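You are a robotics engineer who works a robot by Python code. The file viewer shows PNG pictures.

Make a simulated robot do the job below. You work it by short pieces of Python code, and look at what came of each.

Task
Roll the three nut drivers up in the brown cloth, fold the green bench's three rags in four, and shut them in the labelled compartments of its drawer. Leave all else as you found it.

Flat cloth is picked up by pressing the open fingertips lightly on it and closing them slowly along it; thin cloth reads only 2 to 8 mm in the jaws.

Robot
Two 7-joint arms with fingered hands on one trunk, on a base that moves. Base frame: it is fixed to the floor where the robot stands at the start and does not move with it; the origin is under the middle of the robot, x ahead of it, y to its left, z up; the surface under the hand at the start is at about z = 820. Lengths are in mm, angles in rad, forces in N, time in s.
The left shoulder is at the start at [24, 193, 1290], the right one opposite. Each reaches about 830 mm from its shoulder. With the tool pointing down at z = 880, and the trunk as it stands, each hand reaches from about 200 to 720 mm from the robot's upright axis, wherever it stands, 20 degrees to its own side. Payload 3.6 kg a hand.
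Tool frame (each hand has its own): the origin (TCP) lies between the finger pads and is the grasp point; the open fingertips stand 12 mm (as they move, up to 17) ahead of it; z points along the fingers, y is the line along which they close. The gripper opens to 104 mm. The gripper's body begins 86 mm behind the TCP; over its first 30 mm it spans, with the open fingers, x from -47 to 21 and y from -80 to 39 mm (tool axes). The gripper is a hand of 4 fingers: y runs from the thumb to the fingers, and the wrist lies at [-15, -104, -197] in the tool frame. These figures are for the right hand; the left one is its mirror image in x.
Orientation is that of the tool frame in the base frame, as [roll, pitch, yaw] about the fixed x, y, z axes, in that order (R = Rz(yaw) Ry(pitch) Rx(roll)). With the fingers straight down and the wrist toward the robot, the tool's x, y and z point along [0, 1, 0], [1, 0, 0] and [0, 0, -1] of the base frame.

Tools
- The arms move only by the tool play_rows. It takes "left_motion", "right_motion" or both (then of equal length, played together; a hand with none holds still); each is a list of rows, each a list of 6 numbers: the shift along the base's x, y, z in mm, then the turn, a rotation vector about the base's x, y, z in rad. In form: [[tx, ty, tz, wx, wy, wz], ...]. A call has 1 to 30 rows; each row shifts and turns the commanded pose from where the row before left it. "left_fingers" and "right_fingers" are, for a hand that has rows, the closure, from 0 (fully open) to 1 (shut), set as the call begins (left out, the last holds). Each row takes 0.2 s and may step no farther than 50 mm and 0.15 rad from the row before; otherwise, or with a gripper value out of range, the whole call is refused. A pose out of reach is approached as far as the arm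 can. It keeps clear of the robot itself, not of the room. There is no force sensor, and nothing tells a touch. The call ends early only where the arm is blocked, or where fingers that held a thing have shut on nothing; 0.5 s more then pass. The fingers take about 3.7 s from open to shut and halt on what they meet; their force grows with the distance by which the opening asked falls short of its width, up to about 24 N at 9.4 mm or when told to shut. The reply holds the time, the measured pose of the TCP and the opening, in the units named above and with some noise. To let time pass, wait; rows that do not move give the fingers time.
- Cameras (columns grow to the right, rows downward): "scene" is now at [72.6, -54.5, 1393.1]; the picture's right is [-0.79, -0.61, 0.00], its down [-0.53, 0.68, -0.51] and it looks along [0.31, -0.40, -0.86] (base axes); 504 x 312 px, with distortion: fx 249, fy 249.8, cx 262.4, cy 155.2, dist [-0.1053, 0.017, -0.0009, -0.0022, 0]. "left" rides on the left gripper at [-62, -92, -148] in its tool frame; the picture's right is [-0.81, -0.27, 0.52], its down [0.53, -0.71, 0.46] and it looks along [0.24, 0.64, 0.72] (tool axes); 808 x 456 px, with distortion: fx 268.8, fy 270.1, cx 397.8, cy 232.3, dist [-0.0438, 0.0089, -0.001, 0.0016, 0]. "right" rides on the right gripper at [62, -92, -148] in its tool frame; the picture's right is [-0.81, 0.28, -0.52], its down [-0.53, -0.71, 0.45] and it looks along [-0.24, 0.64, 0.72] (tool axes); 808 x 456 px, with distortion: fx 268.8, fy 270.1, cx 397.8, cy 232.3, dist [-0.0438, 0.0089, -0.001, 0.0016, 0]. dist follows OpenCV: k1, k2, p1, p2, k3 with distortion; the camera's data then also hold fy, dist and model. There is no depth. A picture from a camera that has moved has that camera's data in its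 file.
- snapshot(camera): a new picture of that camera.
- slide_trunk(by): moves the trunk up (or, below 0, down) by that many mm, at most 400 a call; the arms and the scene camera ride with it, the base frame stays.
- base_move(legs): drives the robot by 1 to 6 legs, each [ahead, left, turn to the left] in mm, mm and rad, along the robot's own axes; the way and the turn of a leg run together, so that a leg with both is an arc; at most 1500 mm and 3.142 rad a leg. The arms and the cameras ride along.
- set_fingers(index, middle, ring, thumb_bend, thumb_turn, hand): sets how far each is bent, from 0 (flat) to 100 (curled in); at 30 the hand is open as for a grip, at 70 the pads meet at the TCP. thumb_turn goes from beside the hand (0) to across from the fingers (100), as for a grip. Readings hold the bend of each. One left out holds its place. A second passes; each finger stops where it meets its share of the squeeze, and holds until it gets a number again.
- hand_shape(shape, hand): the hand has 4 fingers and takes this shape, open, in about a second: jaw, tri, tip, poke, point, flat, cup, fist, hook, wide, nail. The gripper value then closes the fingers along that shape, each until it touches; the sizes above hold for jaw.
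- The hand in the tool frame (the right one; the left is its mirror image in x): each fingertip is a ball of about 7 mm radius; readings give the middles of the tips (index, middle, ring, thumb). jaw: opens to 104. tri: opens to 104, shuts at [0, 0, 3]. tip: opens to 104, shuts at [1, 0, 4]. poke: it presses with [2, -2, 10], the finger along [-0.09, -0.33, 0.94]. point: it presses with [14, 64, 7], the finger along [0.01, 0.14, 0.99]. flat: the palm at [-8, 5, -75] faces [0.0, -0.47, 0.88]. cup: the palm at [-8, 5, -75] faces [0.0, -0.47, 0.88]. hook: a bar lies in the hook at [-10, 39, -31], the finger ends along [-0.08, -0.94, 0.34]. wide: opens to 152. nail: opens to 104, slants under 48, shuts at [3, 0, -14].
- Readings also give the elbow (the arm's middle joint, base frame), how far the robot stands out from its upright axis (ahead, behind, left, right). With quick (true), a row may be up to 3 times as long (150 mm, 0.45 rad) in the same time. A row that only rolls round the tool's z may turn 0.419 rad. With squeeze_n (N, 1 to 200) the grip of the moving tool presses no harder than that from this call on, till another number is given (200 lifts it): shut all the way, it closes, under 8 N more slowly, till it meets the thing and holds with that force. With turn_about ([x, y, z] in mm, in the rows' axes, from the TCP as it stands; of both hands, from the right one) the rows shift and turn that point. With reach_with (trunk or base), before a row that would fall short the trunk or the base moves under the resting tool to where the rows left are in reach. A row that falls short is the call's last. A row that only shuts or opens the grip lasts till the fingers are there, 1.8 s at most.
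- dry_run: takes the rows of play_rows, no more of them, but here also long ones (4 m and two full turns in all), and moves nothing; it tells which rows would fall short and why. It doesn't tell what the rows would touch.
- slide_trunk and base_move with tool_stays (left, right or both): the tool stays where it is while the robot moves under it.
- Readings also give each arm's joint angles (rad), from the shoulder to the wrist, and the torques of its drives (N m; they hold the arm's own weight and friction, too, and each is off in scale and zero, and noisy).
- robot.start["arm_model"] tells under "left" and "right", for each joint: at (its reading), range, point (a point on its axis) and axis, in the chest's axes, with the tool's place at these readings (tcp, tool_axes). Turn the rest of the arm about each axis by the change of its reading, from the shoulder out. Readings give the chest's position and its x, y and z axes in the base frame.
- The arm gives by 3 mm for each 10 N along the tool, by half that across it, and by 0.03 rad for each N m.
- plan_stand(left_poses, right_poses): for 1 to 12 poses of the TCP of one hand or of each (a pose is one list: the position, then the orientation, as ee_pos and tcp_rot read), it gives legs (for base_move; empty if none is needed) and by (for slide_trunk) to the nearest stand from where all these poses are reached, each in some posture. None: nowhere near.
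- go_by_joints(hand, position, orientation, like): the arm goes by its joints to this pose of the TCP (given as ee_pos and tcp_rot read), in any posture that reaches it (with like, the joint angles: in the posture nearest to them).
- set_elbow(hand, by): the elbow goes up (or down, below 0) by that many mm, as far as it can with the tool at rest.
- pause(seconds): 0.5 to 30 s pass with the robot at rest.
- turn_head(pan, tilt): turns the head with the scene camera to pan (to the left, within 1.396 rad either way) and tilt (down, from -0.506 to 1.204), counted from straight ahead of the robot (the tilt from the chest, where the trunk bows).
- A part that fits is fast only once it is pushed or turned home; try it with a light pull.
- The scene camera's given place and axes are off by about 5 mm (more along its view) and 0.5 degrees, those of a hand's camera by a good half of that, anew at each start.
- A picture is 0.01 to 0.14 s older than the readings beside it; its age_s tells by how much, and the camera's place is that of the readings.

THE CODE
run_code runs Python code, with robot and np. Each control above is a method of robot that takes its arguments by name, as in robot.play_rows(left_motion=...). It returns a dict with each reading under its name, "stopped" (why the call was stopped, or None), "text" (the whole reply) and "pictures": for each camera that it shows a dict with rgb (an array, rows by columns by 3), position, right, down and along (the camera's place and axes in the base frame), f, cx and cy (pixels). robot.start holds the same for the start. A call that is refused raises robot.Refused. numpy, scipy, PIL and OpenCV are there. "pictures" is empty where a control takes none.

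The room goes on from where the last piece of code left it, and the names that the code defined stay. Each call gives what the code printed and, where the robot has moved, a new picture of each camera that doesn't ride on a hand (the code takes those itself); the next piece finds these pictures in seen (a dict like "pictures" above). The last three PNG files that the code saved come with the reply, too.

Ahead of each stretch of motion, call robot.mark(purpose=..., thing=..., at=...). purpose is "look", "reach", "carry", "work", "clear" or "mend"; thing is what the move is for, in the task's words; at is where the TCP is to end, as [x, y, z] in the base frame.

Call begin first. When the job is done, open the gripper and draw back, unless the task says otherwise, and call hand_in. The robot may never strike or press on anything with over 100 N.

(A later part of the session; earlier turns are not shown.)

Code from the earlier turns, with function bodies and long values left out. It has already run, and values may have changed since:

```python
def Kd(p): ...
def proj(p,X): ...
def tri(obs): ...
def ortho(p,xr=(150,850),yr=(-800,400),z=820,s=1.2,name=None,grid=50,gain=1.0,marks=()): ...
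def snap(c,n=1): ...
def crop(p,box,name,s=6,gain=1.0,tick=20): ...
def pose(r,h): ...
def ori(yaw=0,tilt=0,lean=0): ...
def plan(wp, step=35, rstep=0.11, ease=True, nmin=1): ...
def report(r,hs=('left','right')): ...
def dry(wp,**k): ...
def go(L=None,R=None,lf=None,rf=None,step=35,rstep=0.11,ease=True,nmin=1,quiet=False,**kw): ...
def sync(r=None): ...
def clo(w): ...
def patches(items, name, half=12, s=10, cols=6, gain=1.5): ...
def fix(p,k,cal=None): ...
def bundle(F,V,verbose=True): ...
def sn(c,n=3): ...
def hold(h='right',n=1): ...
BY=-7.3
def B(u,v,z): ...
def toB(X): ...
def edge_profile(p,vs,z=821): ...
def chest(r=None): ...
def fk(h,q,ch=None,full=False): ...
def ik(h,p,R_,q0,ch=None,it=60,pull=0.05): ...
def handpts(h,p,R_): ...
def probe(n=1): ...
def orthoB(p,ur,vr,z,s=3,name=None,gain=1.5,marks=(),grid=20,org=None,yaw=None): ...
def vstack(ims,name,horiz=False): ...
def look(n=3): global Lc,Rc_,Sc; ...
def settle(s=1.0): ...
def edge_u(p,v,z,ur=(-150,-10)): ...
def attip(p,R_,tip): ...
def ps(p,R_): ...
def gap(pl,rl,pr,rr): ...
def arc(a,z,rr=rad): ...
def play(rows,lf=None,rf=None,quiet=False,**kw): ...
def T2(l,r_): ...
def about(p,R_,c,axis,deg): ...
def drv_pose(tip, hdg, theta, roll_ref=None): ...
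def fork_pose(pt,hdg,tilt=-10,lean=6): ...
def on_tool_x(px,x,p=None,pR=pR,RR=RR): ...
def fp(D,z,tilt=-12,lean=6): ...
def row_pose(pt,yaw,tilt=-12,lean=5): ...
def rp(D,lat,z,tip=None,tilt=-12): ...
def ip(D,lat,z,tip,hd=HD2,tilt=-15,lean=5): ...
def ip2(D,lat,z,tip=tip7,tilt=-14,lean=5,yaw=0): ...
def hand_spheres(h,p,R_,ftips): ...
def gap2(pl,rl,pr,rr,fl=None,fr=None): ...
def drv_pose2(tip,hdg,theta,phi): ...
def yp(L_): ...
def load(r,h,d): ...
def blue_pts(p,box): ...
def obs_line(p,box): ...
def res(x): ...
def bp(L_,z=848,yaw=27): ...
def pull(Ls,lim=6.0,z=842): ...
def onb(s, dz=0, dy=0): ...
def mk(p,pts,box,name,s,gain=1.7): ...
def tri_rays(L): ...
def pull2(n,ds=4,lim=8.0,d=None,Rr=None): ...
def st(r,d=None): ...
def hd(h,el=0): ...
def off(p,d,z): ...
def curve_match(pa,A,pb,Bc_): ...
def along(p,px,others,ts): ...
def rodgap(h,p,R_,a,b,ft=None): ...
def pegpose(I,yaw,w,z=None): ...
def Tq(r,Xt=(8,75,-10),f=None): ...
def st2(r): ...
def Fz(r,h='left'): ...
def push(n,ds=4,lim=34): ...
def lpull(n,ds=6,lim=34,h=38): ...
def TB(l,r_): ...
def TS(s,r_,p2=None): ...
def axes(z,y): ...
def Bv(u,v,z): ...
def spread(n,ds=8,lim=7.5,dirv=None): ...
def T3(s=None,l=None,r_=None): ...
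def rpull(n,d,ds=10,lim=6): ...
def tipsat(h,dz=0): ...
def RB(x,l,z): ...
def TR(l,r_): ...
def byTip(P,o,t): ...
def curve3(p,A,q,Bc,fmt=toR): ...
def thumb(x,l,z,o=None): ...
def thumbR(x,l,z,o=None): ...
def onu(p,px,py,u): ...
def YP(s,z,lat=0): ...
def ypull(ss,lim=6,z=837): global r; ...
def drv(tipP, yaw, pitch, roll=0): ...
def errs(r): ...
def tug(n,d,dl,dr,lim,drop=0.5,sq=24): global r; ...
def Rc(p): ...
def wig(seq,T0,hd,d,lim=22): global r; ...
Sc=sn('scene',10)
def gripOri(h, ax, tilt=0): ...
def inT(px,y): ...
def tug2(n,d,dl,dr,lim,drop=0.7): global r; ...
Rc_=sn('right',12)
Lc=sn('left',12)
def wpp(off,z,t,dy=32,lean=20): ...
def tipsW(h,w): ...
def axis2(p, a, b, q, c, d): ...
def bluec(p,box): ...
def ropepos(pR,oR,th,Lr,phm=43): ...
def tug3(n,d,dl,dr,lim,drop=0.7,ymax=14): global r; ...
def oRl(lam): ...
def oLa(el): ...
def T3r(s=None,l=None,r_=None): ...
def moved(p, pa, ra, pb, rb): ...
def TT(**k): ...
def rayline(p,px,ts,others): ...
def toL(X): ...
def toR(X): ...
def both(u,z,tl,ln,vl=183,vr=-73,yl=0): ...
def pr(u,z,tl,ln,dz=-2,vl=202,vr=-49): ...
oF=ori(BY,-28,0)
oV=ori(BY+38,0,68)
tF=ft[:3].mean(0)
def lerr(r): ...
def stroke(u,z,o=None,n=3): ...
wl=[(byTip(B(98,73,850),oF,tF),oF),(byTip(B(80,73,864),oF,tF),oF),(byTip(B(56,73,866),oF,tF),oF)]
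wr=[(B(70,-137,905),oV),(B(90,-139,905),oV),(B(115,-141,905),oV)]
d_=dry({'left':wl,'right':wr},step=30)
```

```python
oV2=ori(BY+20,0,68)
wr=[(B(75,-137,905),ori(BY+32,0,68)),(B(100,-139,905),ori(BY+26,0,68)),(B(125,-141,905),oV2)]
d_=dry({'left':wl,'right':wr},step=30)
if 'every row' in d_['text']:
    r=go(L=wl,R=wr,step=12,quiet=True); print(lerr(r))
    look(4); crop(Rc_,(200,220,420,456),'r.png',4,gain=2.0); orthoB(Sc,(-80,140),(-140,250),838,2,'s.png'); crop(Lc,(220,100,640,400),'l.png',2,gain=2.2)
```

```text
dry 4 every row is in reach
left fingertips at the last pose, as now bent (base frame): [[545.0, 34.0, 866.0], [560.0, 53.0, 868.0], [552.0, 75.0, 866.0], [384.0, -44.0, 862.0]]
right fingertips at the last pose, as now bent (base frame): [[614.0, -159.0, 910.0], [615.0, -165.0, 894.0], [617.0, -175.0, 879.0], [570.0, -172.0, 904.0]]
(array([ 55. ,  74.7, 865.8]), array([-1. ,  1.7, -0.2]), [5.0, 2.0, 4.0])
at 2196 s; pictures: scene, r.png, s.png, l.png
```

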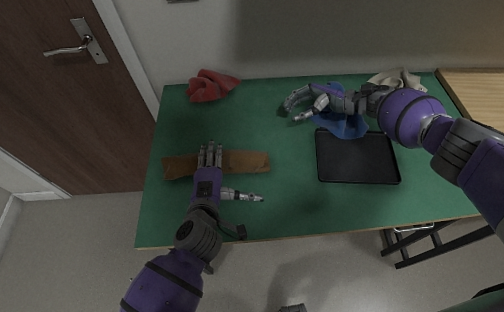

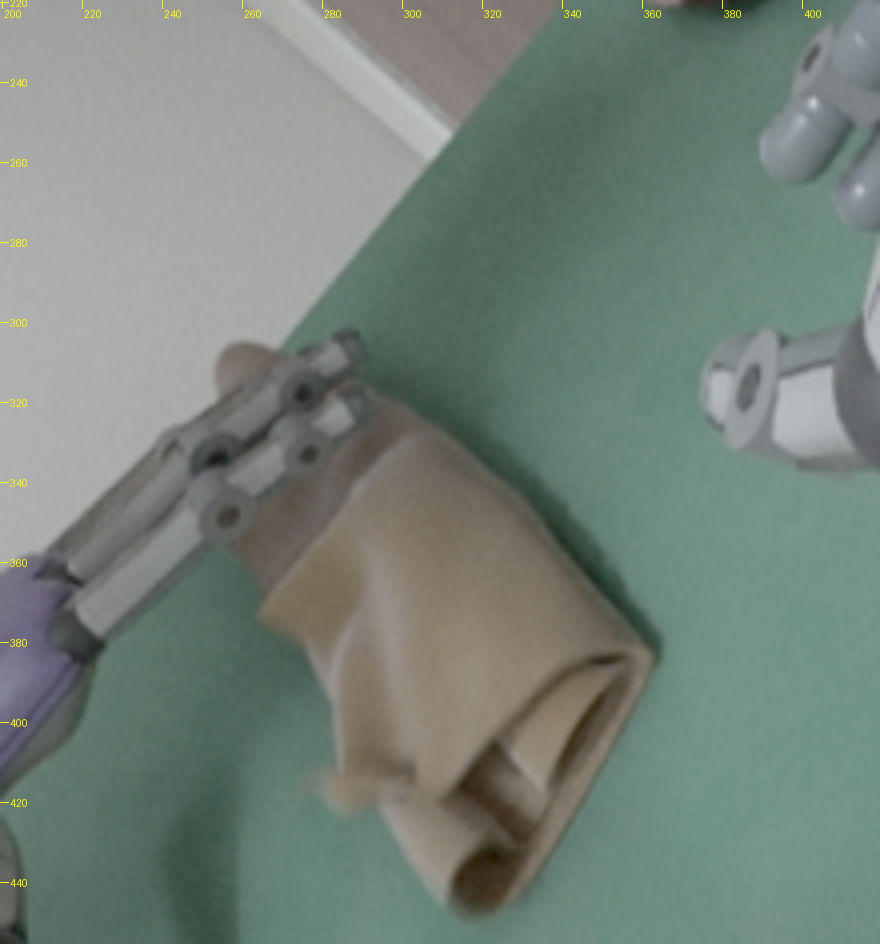

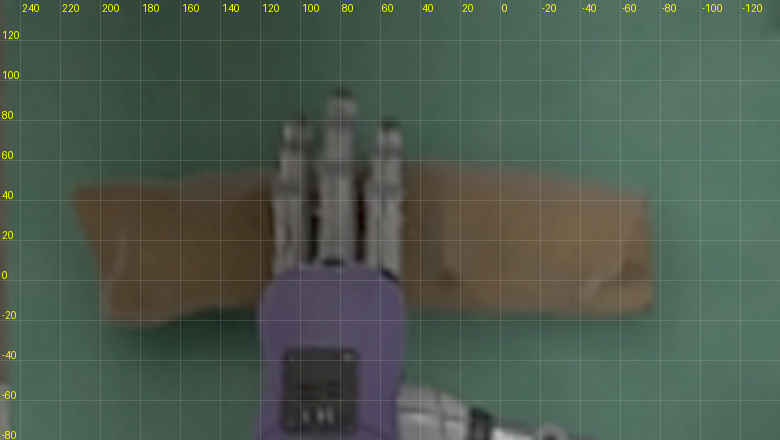

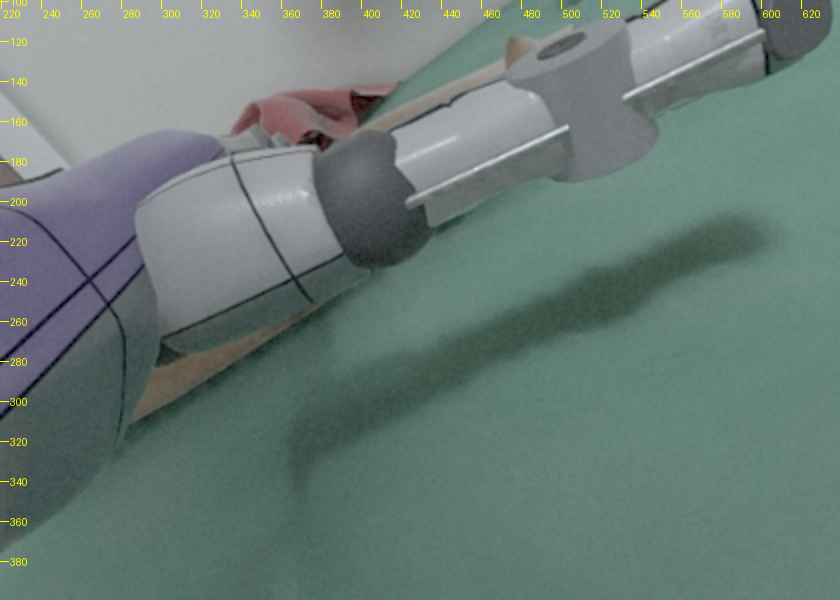

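```python
robot.mark(purpose='mend',thing='brown cloth roll',at=byTip(B(10,73,846),oF,tF).tolist())
r=go(L=[(byTip(B(80,73,858),oF,tF),oF),(byTip(B(88,73,842),oF,tF),oF)],step=10,quiet=True); print(lerr(r))
r=stroke(88,837.5)
r=stroke(70,838.5)
r=stroke(50,840.5)
look(4); crop(Rc_,(180,220,400,456),'r.png',4,gain=2.0); orthoB(Sc,(-100,120),(-140,250),838,2,'s.png')
```

```text
(array([ 87.2,  73.9, 841.8]), array([-0.8,  0.9, -0.2]), [5.0, 2.0, 4.0])
88 837.5 (array([ 87.3,  74. , 838.2]), array([-0.7,  1. ,  0.7]), [5.0, 2.0, 4.0]) None
70 838.5 (array([ 68.7,  74. , 839.6]), array([-1.3,  1. ,  1.1]), [4.0, 2.0, 4.0]) None
50 840.5 (array([ 49.2,  74. , 841.6]), array([-0.8,  1. ,  1.1]), [4.0, 2.0, 4.0]) None
at 2201 s; pictures: scene, r.png, s.png
```

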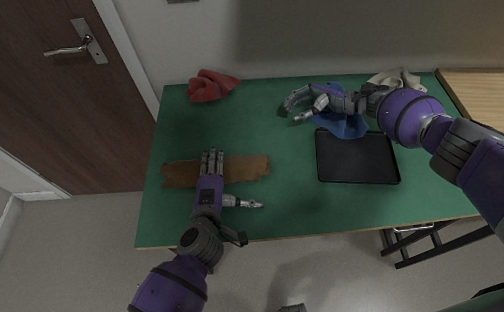

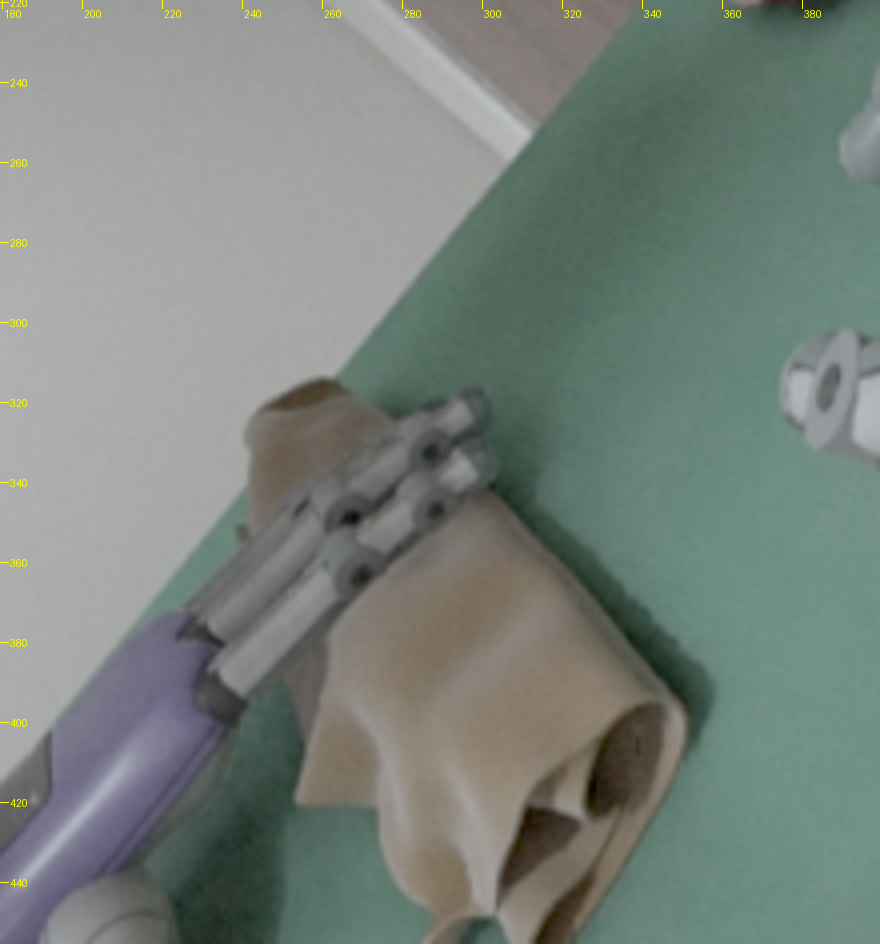

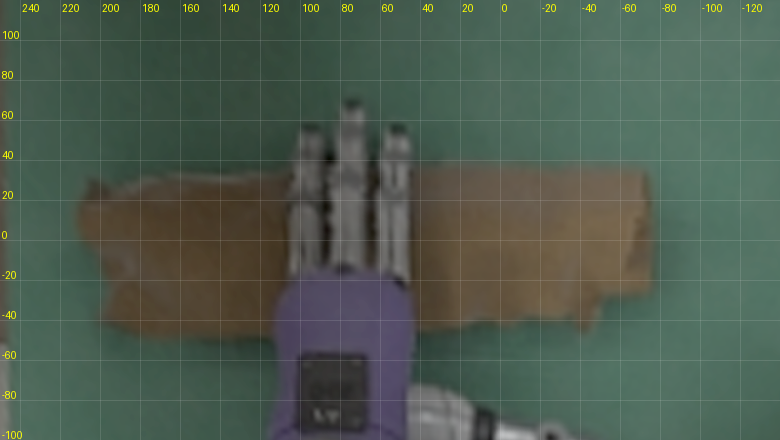

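```python
r=stroke(32,842.5)
r=stroke(14,844.5)
r=go(L=[(byTip(B(12,73,872),oF,tF),oF)],step=10,quiet=True)
look(4); crop(Rc_,(160,240,400,456),'r.png',4,gain=2.0); orthoB(Sc,(-120,100),(-140,250),828,2,'s.png'); crop(Lc,(200,100,640,400),'l.png',2,gain=2.2)
```

```text
32 842.5 (array([ 31. ,  74.3, 843.9]), array([-1. ,  1.3,  1.4]), [4.0, 2.0, 4.0]) None
14 844.5 (array([ 13.7,  74.4, 845.7]), array([-0.3,  1.4,  1.2]), [3.0, 2.0, 4.0]) None
at 2206 s; pictures: scene, r.png, s.png, l.png
```

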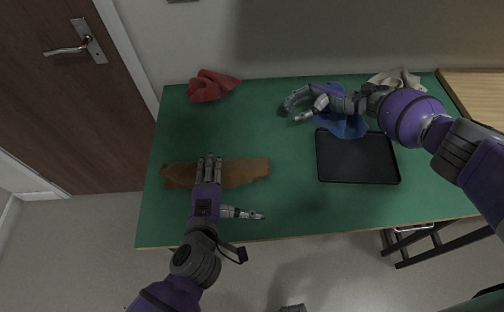

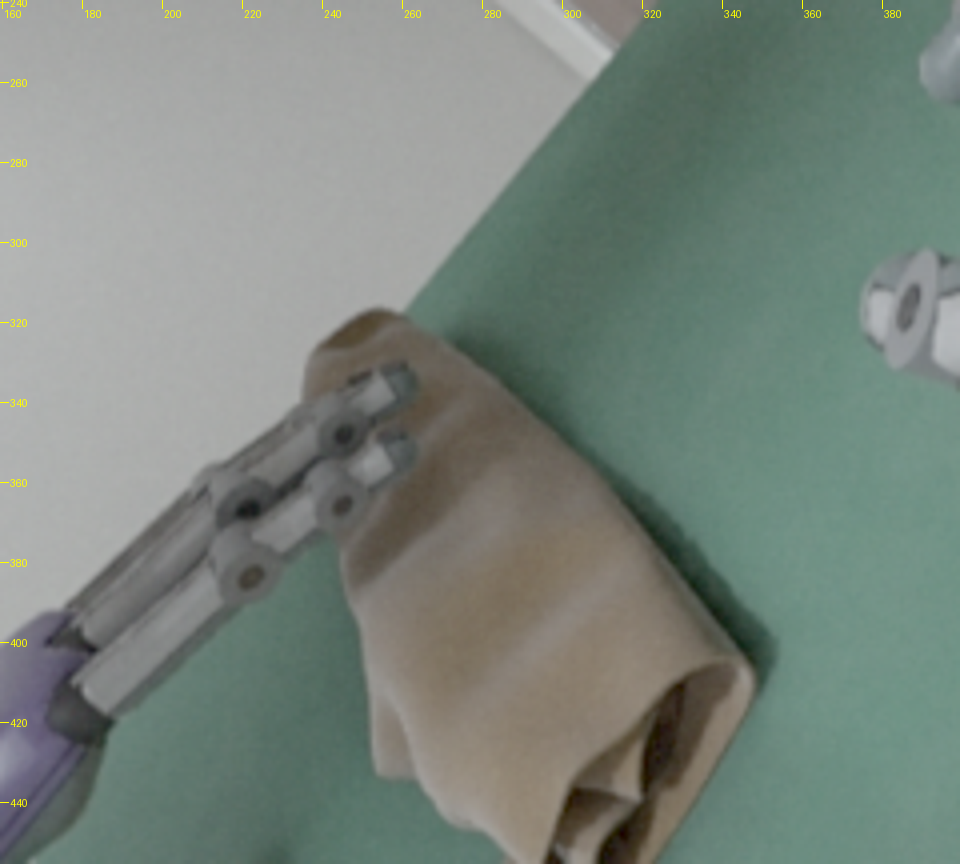

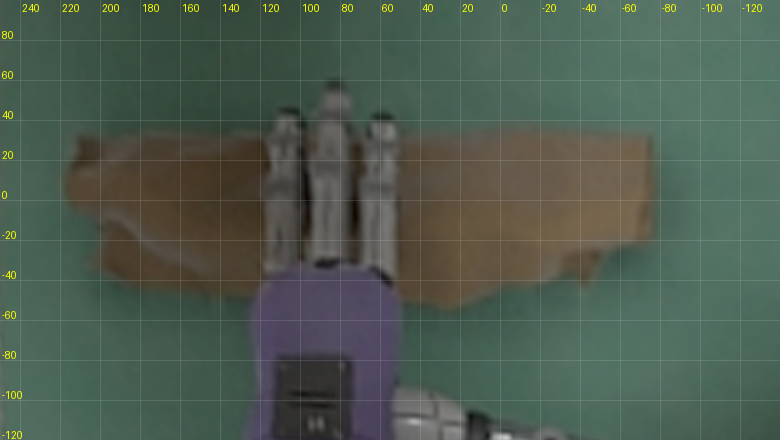

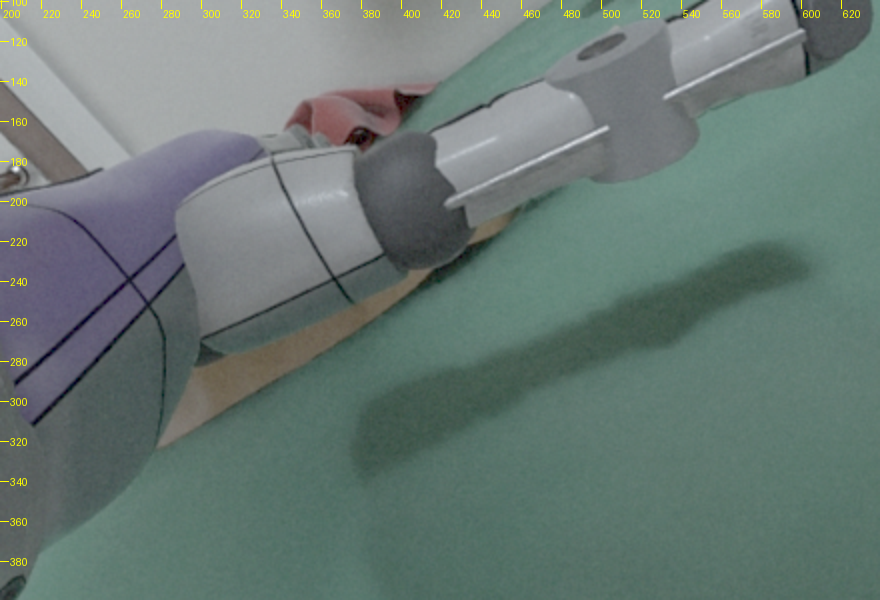

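```python
robot.mark(purpose='reach',thing='brown cloth outer corners',at=B(-45,200,840).tolist())
oLq=ori(BY,-25,-18); oRq=ori(BY,-25,18)
wl=[(B(-68,110,862),ori(BY,-27,-6)),(B(-75,205,895),oLq)]
wr=[(B(40,-130,912),ori(BY+8,-10,45)),(B(-78,-70,895),oRq)]
print([gap2(*a,*b) for a,b in zip(wl,wr)])
d_=dry({'left':wl,'right':wr},step=30)
if 'every row' in d_['text']:
    r=go(L=wl,R=wr,step=28,quiet=True)
    r=robot.hand_shape(shape='jaw',hand='left'); LAST=r
    r=play(hold(['left','right'],1),lf=clo(40),rf=clo(40),squeeze_n=18)
    look(4); crop(Rc_,(120,150,440,370),'r.png',4,gain=2.0); orthoB(Sc,(-120,100),(-140,250),835,2,'s.png'); crop(Lc,(370,150,700,370),'l.png',4,gain=2.2)
```

```text
[(np.float64(205.9), 33, 33), (np.float64(168.9), 33, 28)]
dry 12 every row is in reach
left fingertips at the last pose, as now bent (base frame): [[511.0, 189.0, 952.0], [528.0, 206.0, 949.0], [523.0, 227.0, 942.0], [342.0, 138.0, 982.0]]
right fingertips at the last pose, as now bent (base frame): [[423.0, -69.0, 903.0], [423.0, -85.0, 898.0], [421.0, -102.0, 897.0], [382.0, -70.0, 883.0]]
left pos [438.9 201.6 895.1] err [-0.7  1.3  0.1] rerr [ 0.2 -0.3 -0.1] w 39.8 bend [55.0, 55.0, 54.0, 55.0, 100.0] elbow [45.0, 446.0, 1106.0]
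right pos [401.  -72.6 895.7] err [-0.6 -0.5  0.7] rerr [ 0.  -0.1  0.3] w 38.1 bend [55.0, 55.0, 55.0, 55.0, 100.0] elbow [217.0, -404.0, 1100.0]
["left joints allow a turn about the tool's z of: [4.887, -2.094]", "right joints allow a turn about the tool's z of: [1.571, -5.585]"]
at 2211 s; pictures: scene, r.png, s.png, l.png
```

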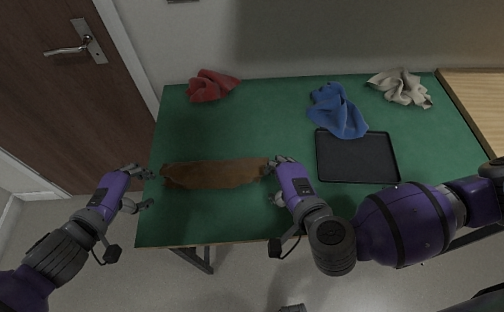

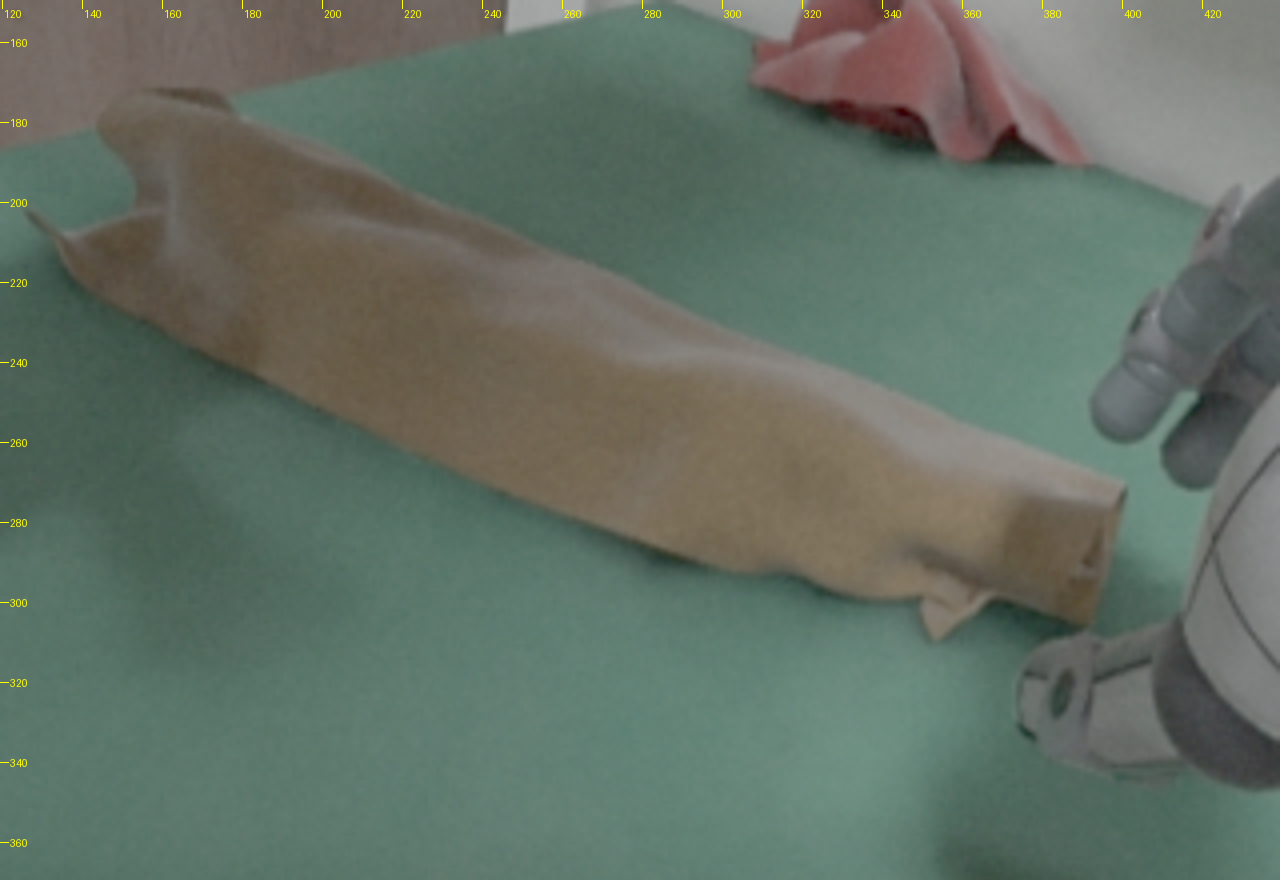

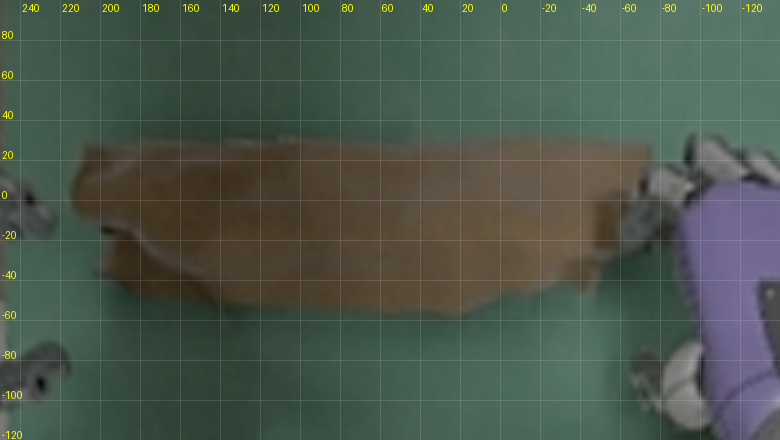

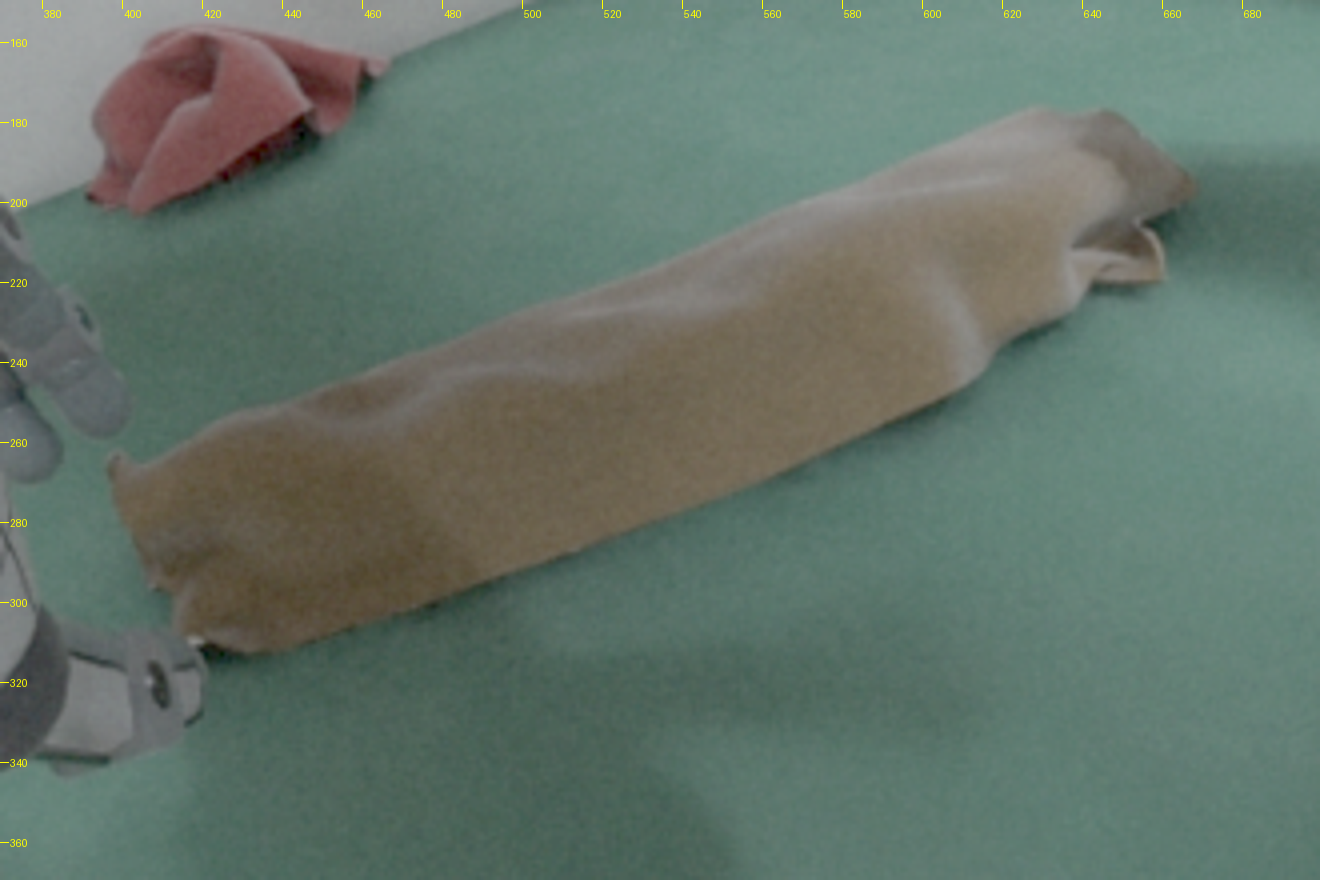

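```python
print('L tip',T3(None,(418,310),(126,201)))
print('L hem',T3(None,(433,313),(139,219)))
print('L side',T3(None,(413,302),(135,208)),T3(None,(407,295),(153,202)))
print('R tip',T3(None,(661,219),(353,309)),T3(None,(654,206),(367,298)))
print('R hem',T3(None,(640,221),(349,298)),T3(None,(617,240),(316,292)),T3(None,(608,247),(300,292)))
print('R inner',T3(None,(669,198),(392,306)))
crop(Rc_,(300,260,410,330),'r.png',9,gain=2.0); crop(Lc,(385,255,465,335),'l.png',10,gain=2.4)
```

```text
L tip (array([-38., 199., 834.]), array([1.9, 1.9]), 71)
L hem (array([-36., 188., 820.]), array([0.3, 0.3]), 86)
L side (array([-25., 202., 827.]), array([3.7, 3.7]), 84) (array([ -4., 206., 823.]), array([1.8, 1.8]), 101)
R tip (array([-42., -44., 825.]), array([1., 1.]), 260) (array([-28., -52., 831.]), array([0.7, 0.7]), 269)
R hem (array([-29., -35., 822.]), array([0.2, 0.2]), 255) (array([-35.,  -4., 818.]), array([1.1, 1.1]), 226) (array([-40.,  10., 817.]), array([0.3, 0.3]), 213)
R inner (array([-20., -78., 827.]), array([0.7, 0.7]), 296)
at 2211 s; pictures: r.png, l.png
```

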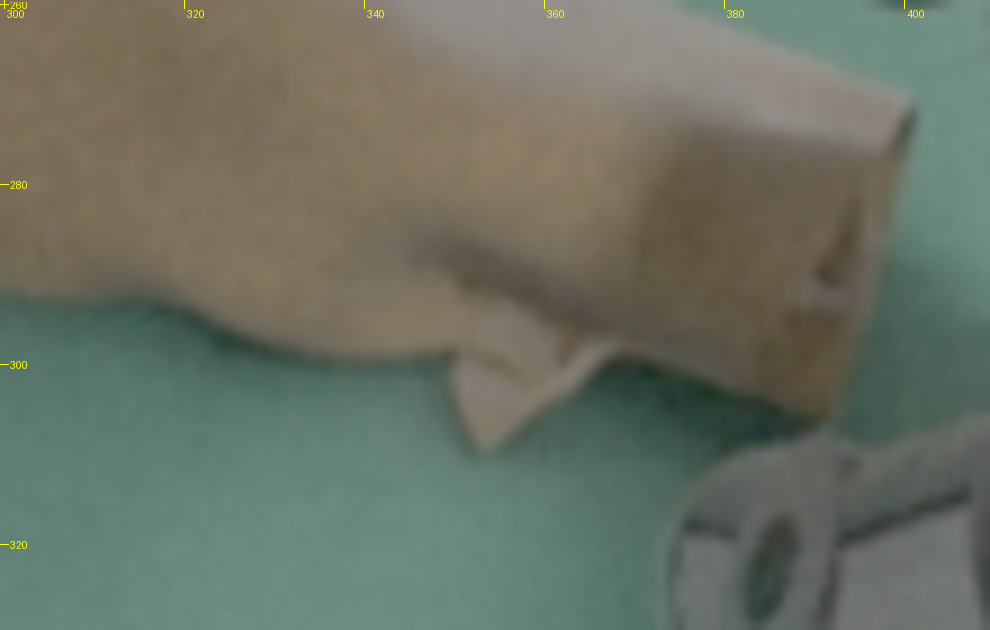

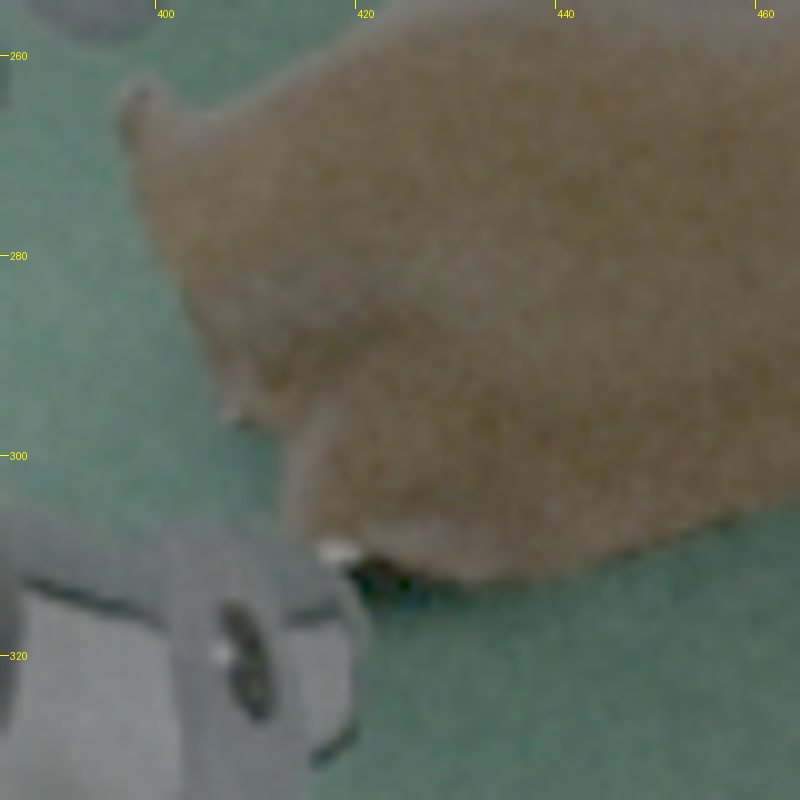

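```python
oLc=ori(BY,0,-3); oRc=ori(BY,0,3)
wl=[(B(-44,196,862),ori(BY,-8,-8)),(B(-38,194,833.5),oLc)]
wr=[(B(-58,-50,862),ori(BY,-8,8)),(B(-51,-47,833.5),oRc)]
d_=dry({'left':wl,'right':wr},step=30)
if 'every row' in d_['text']:
    r=go(L=wl,R=wr,step=13,lf=clo(25),rf=clo(25),squeeze_n=7)
    look(3); crop(Rc_,(310,200,470,360),'r.png',5,gain=2.0); crop(Lc,(330,200,490,360),'l.png',5,gain=2.4)
```

```text
dry 6 every row is in reach
left fingertips at the last pose, as now bent (base frame): [[500.0, 177.0, 829.0], [502.0, 193.0, 829.0], [505.0, 209.0, 832.0], [446.0, 190.0, 830.0]]
right fingertips at the last pose, as now bent (base frame): [[458.0, -51.0, 830.0], [456.0, -68.0, 829.0], [454.0, -85.0, 832.0], [403.0, -50.0, 831.0]]
left pos [473.5 186.2 833.6] err [-1.4  1.5  0.1] rerr [ 0.  -0.3 -0.2] w 25.2 bend [61.0, 60.0, 61.0, 61.0, 100.0] elbow [160.9, 416.0, 1082.0]
right pos [431.  -53.7 833.9] err [-0.3 -1.   0.4] rerr [-0.1 -0.3  0.1] w 26.3 bend [61.0, 61.0, 61.0, 59.0, 100.0] elbow [277.0, -344.0, 1095.0]
["left joints allow a turn about the tool's z of: [3.665, -2.443]", "right joints allow a turn about the tool's z of: [1.571, -1.571]"]
at 2213 s; pictures: scene, r.png, l.png
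```

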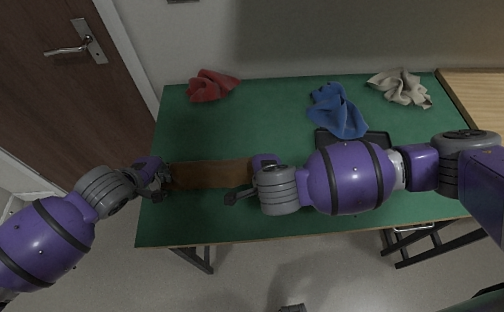

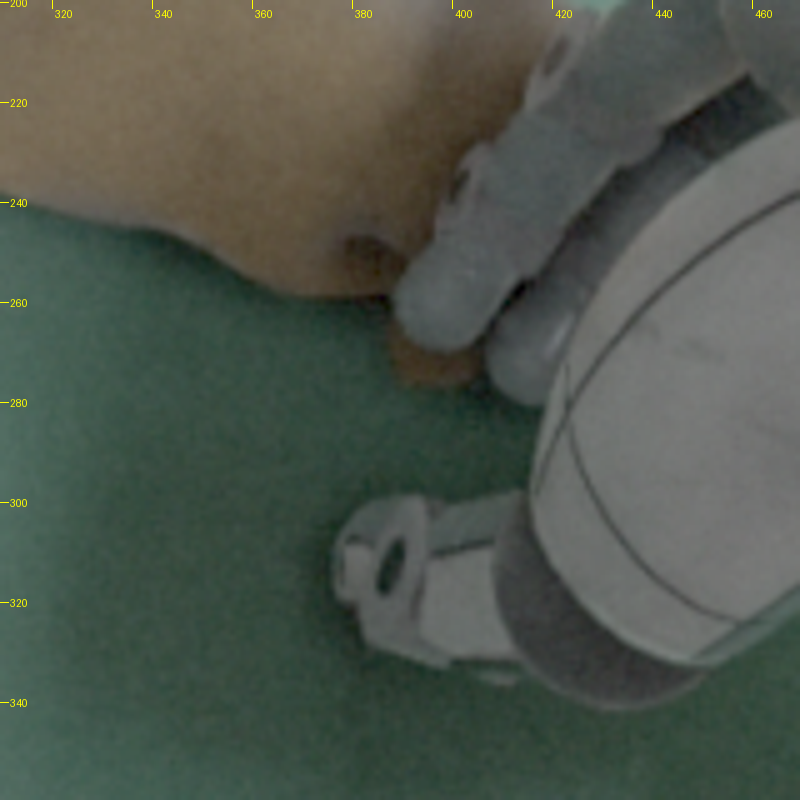

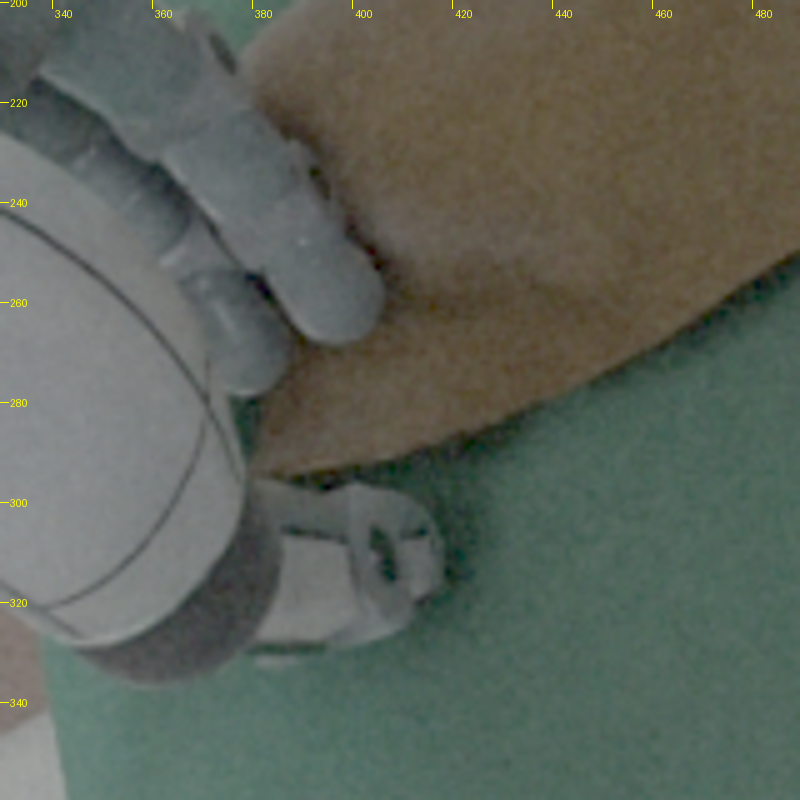

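```python
r=go(L=[(B(-41,194,832.3),oLc)],R=[(B(-52,-47,831.8),oRc)],nmin=2,lf=clo(14),squeeze_n=7,quiet=True)
r=play(hold('left',1),lf=1.0,squeeze_n=18,quiet=True)
r=play(hold('left',3),lf=1.0,squeeze_n=18)
look(2); crop(Lc,(330,200,490,360),'a.png',5,gain=2.4)
r=go(L=[(B(-62,196,838),oLc)],R=[(B(-78,-48,831.8),oRc)],step=6)
look(3); crop(Rc_,(280,170,470,360),'r.png',5,gain=2.0); crop(Lc,(330,150,600,360),'l.png',4,gain=2.4)
```

```text
left pos [471.2 186.2 832.4] err [-0.7  1.2  0.1] rerr [-0.  -0.4 -0.2] w 2.8 bend [70.0, 71.0, 71.0, 73.0, 100.0] elbow [159.0, 416.0, 1082.0]
["left joints allow a turn about the tool's z of: [3.665, -2.443]"]
left pos [451.1 191.3 838.1] err [-0.2  1.6  0.1] rerr [ 0.  -0.4 -0.2] w 0.0 bend [69.0, 71.0, 72.0, 70.0, 100.0] elbow [145.0, 428.0, 1089.0]
right pos [404.7 -50.9 832.9] err [ 0.3 -0.6  1.1] rerr [-0.1 -0.4  0.1] w 26.9 bend [61.0, 60.0, 61.0, 60.0, 100.0] elbow [271.0, -345.0, 1089.0]
STOPPED stopped in row 5 (left hand): the held thing left the tool; the commanded pose is now the measured one
["left joints allow a turn about the tool's z of: [3.84, -2.269]", "right joints allow a turn about the tool's z of: [1.396, -1.745]", 'stopped in row 5 (left hand): the held thing left the tool; the commanded pose is now the measured one']
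at 2219 s; pictures: scene, a.png, r.png, l.png
```

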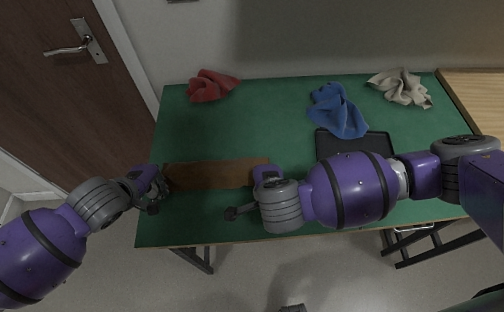

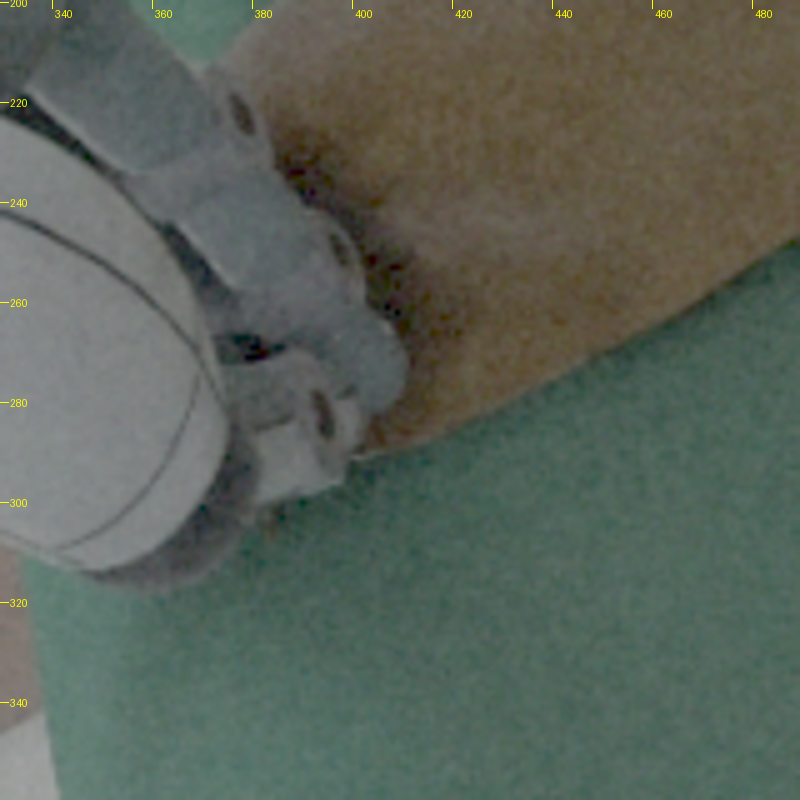

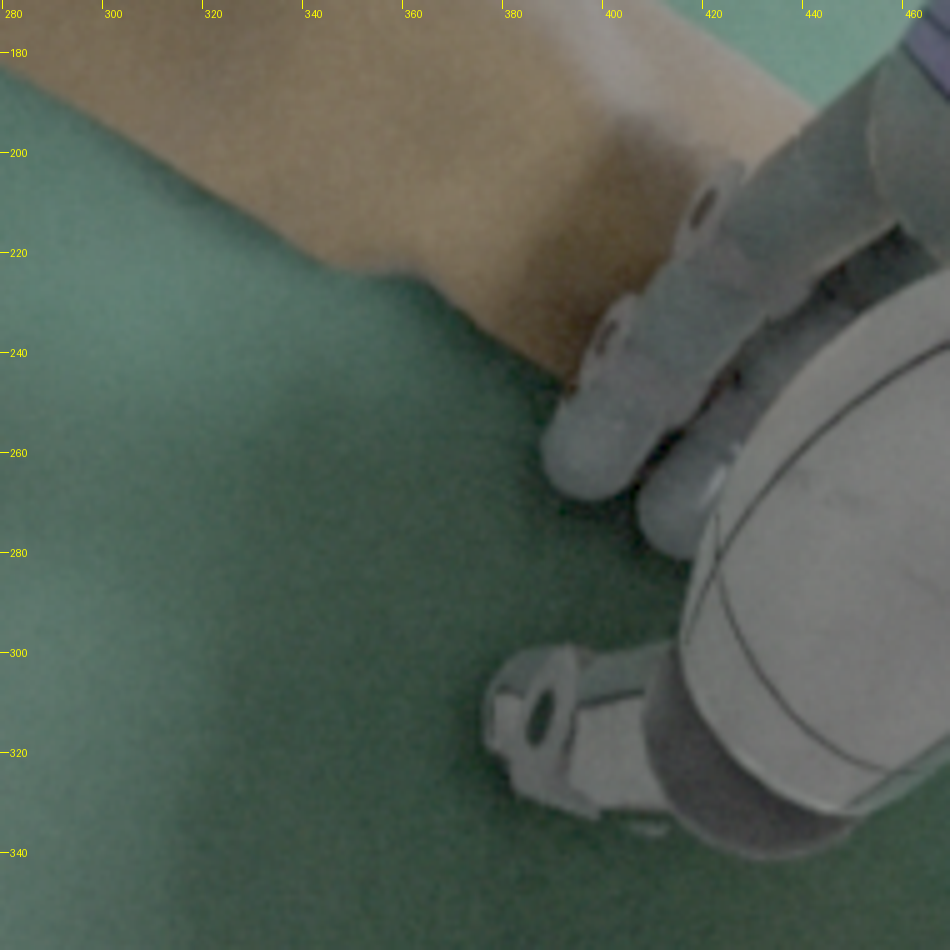

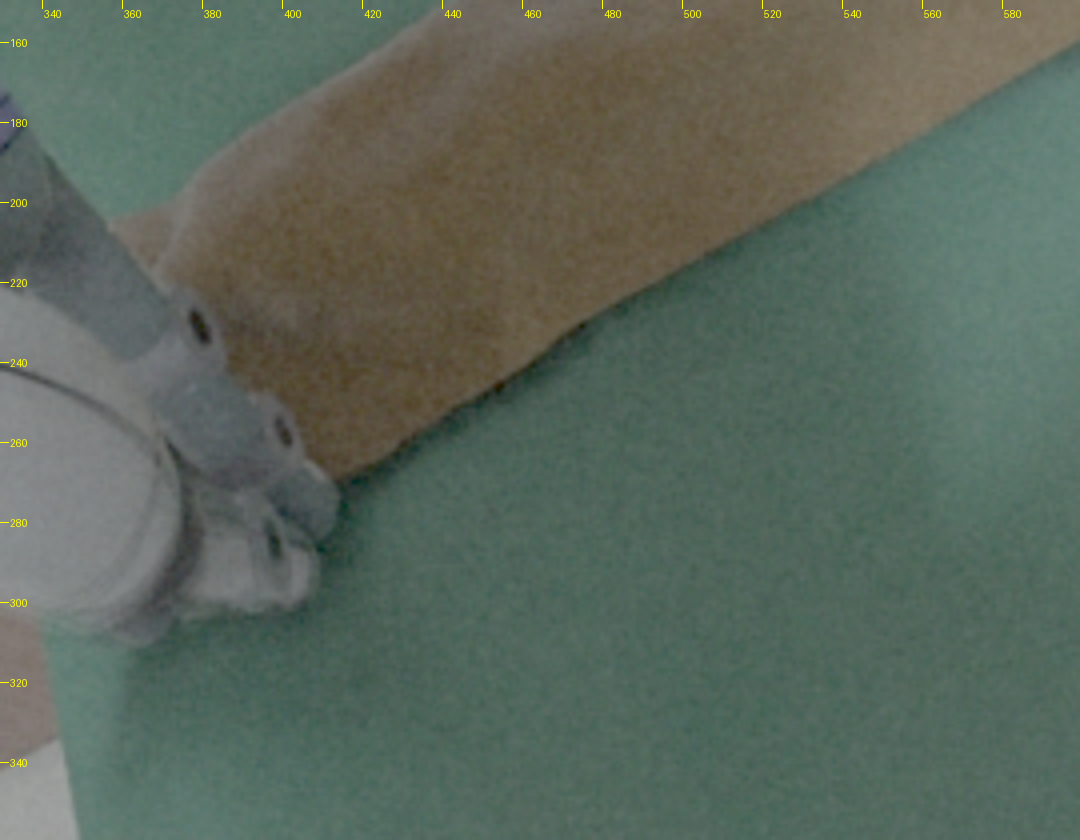

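```python
oLq=ori(BY,-18,-8); oRq=ori(BY,-18,8)
wl=[(B(-72,198,872),oLq)]; wr=[(B(-78,-52,872),oRq)]
d_=dry({'left':wl,'right':wr},step=30)
if 'every row' in d_['text']:
    r=go(L=wl,R=wr,step=14,lf=clo(40),rf=clo(40),squeeze_n=18)
    look(5); crop(Rc_,(80,110,440,330),'r.png',3,gain=2.0); orthoB(Sc,(-120,100),(-140,250),828,2,'s.png'); crop(Lc,(360,110,740,330),'l.png',3,gain=2.2)
```

```text
dry 4 every row is in reach
left fingertips at the last pose, as now bent (base frame): [[445.0, 185.0, 870.0], [447.0, 203.0, 868.0], [450.0, 219.0, 870.0], [439.0, 194.0, 868.0]]
right fingertips at the last pose, as now bent (base frame): [[424.0, -51.0, 876.0], [423.0, -67.0, 873.0], [420.0, -84.0, 874.0], [386.0, -52.0, 863.0]]
left pos [441.6 193.1 871.9] err [-0.   0.2 -0.1] rerr [-0.2 -0.2 -0.1] w 39.5 bend [55.0, 55.0, 55.0, 55.0, 100.0] elbow [83.0, 445.0, 1100.0]
right pos [403.8 -53.8 872.4] err [-0.1  0.5  0.4] rerr [-0.  -0.3  0.1] w 40.9 bend [55.0, 55.0, 55.0, 54.0, 100.0] elbow [252.0, -359.0, 1083.0]
["left joints allow a turn about the tool's z of: [0.698, -1.92]", "right joints allow a turn about the tool's z of: [1.222, -2.094]"]
at 2223 s; pictures: scene, r.png, s.png, l.png
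```

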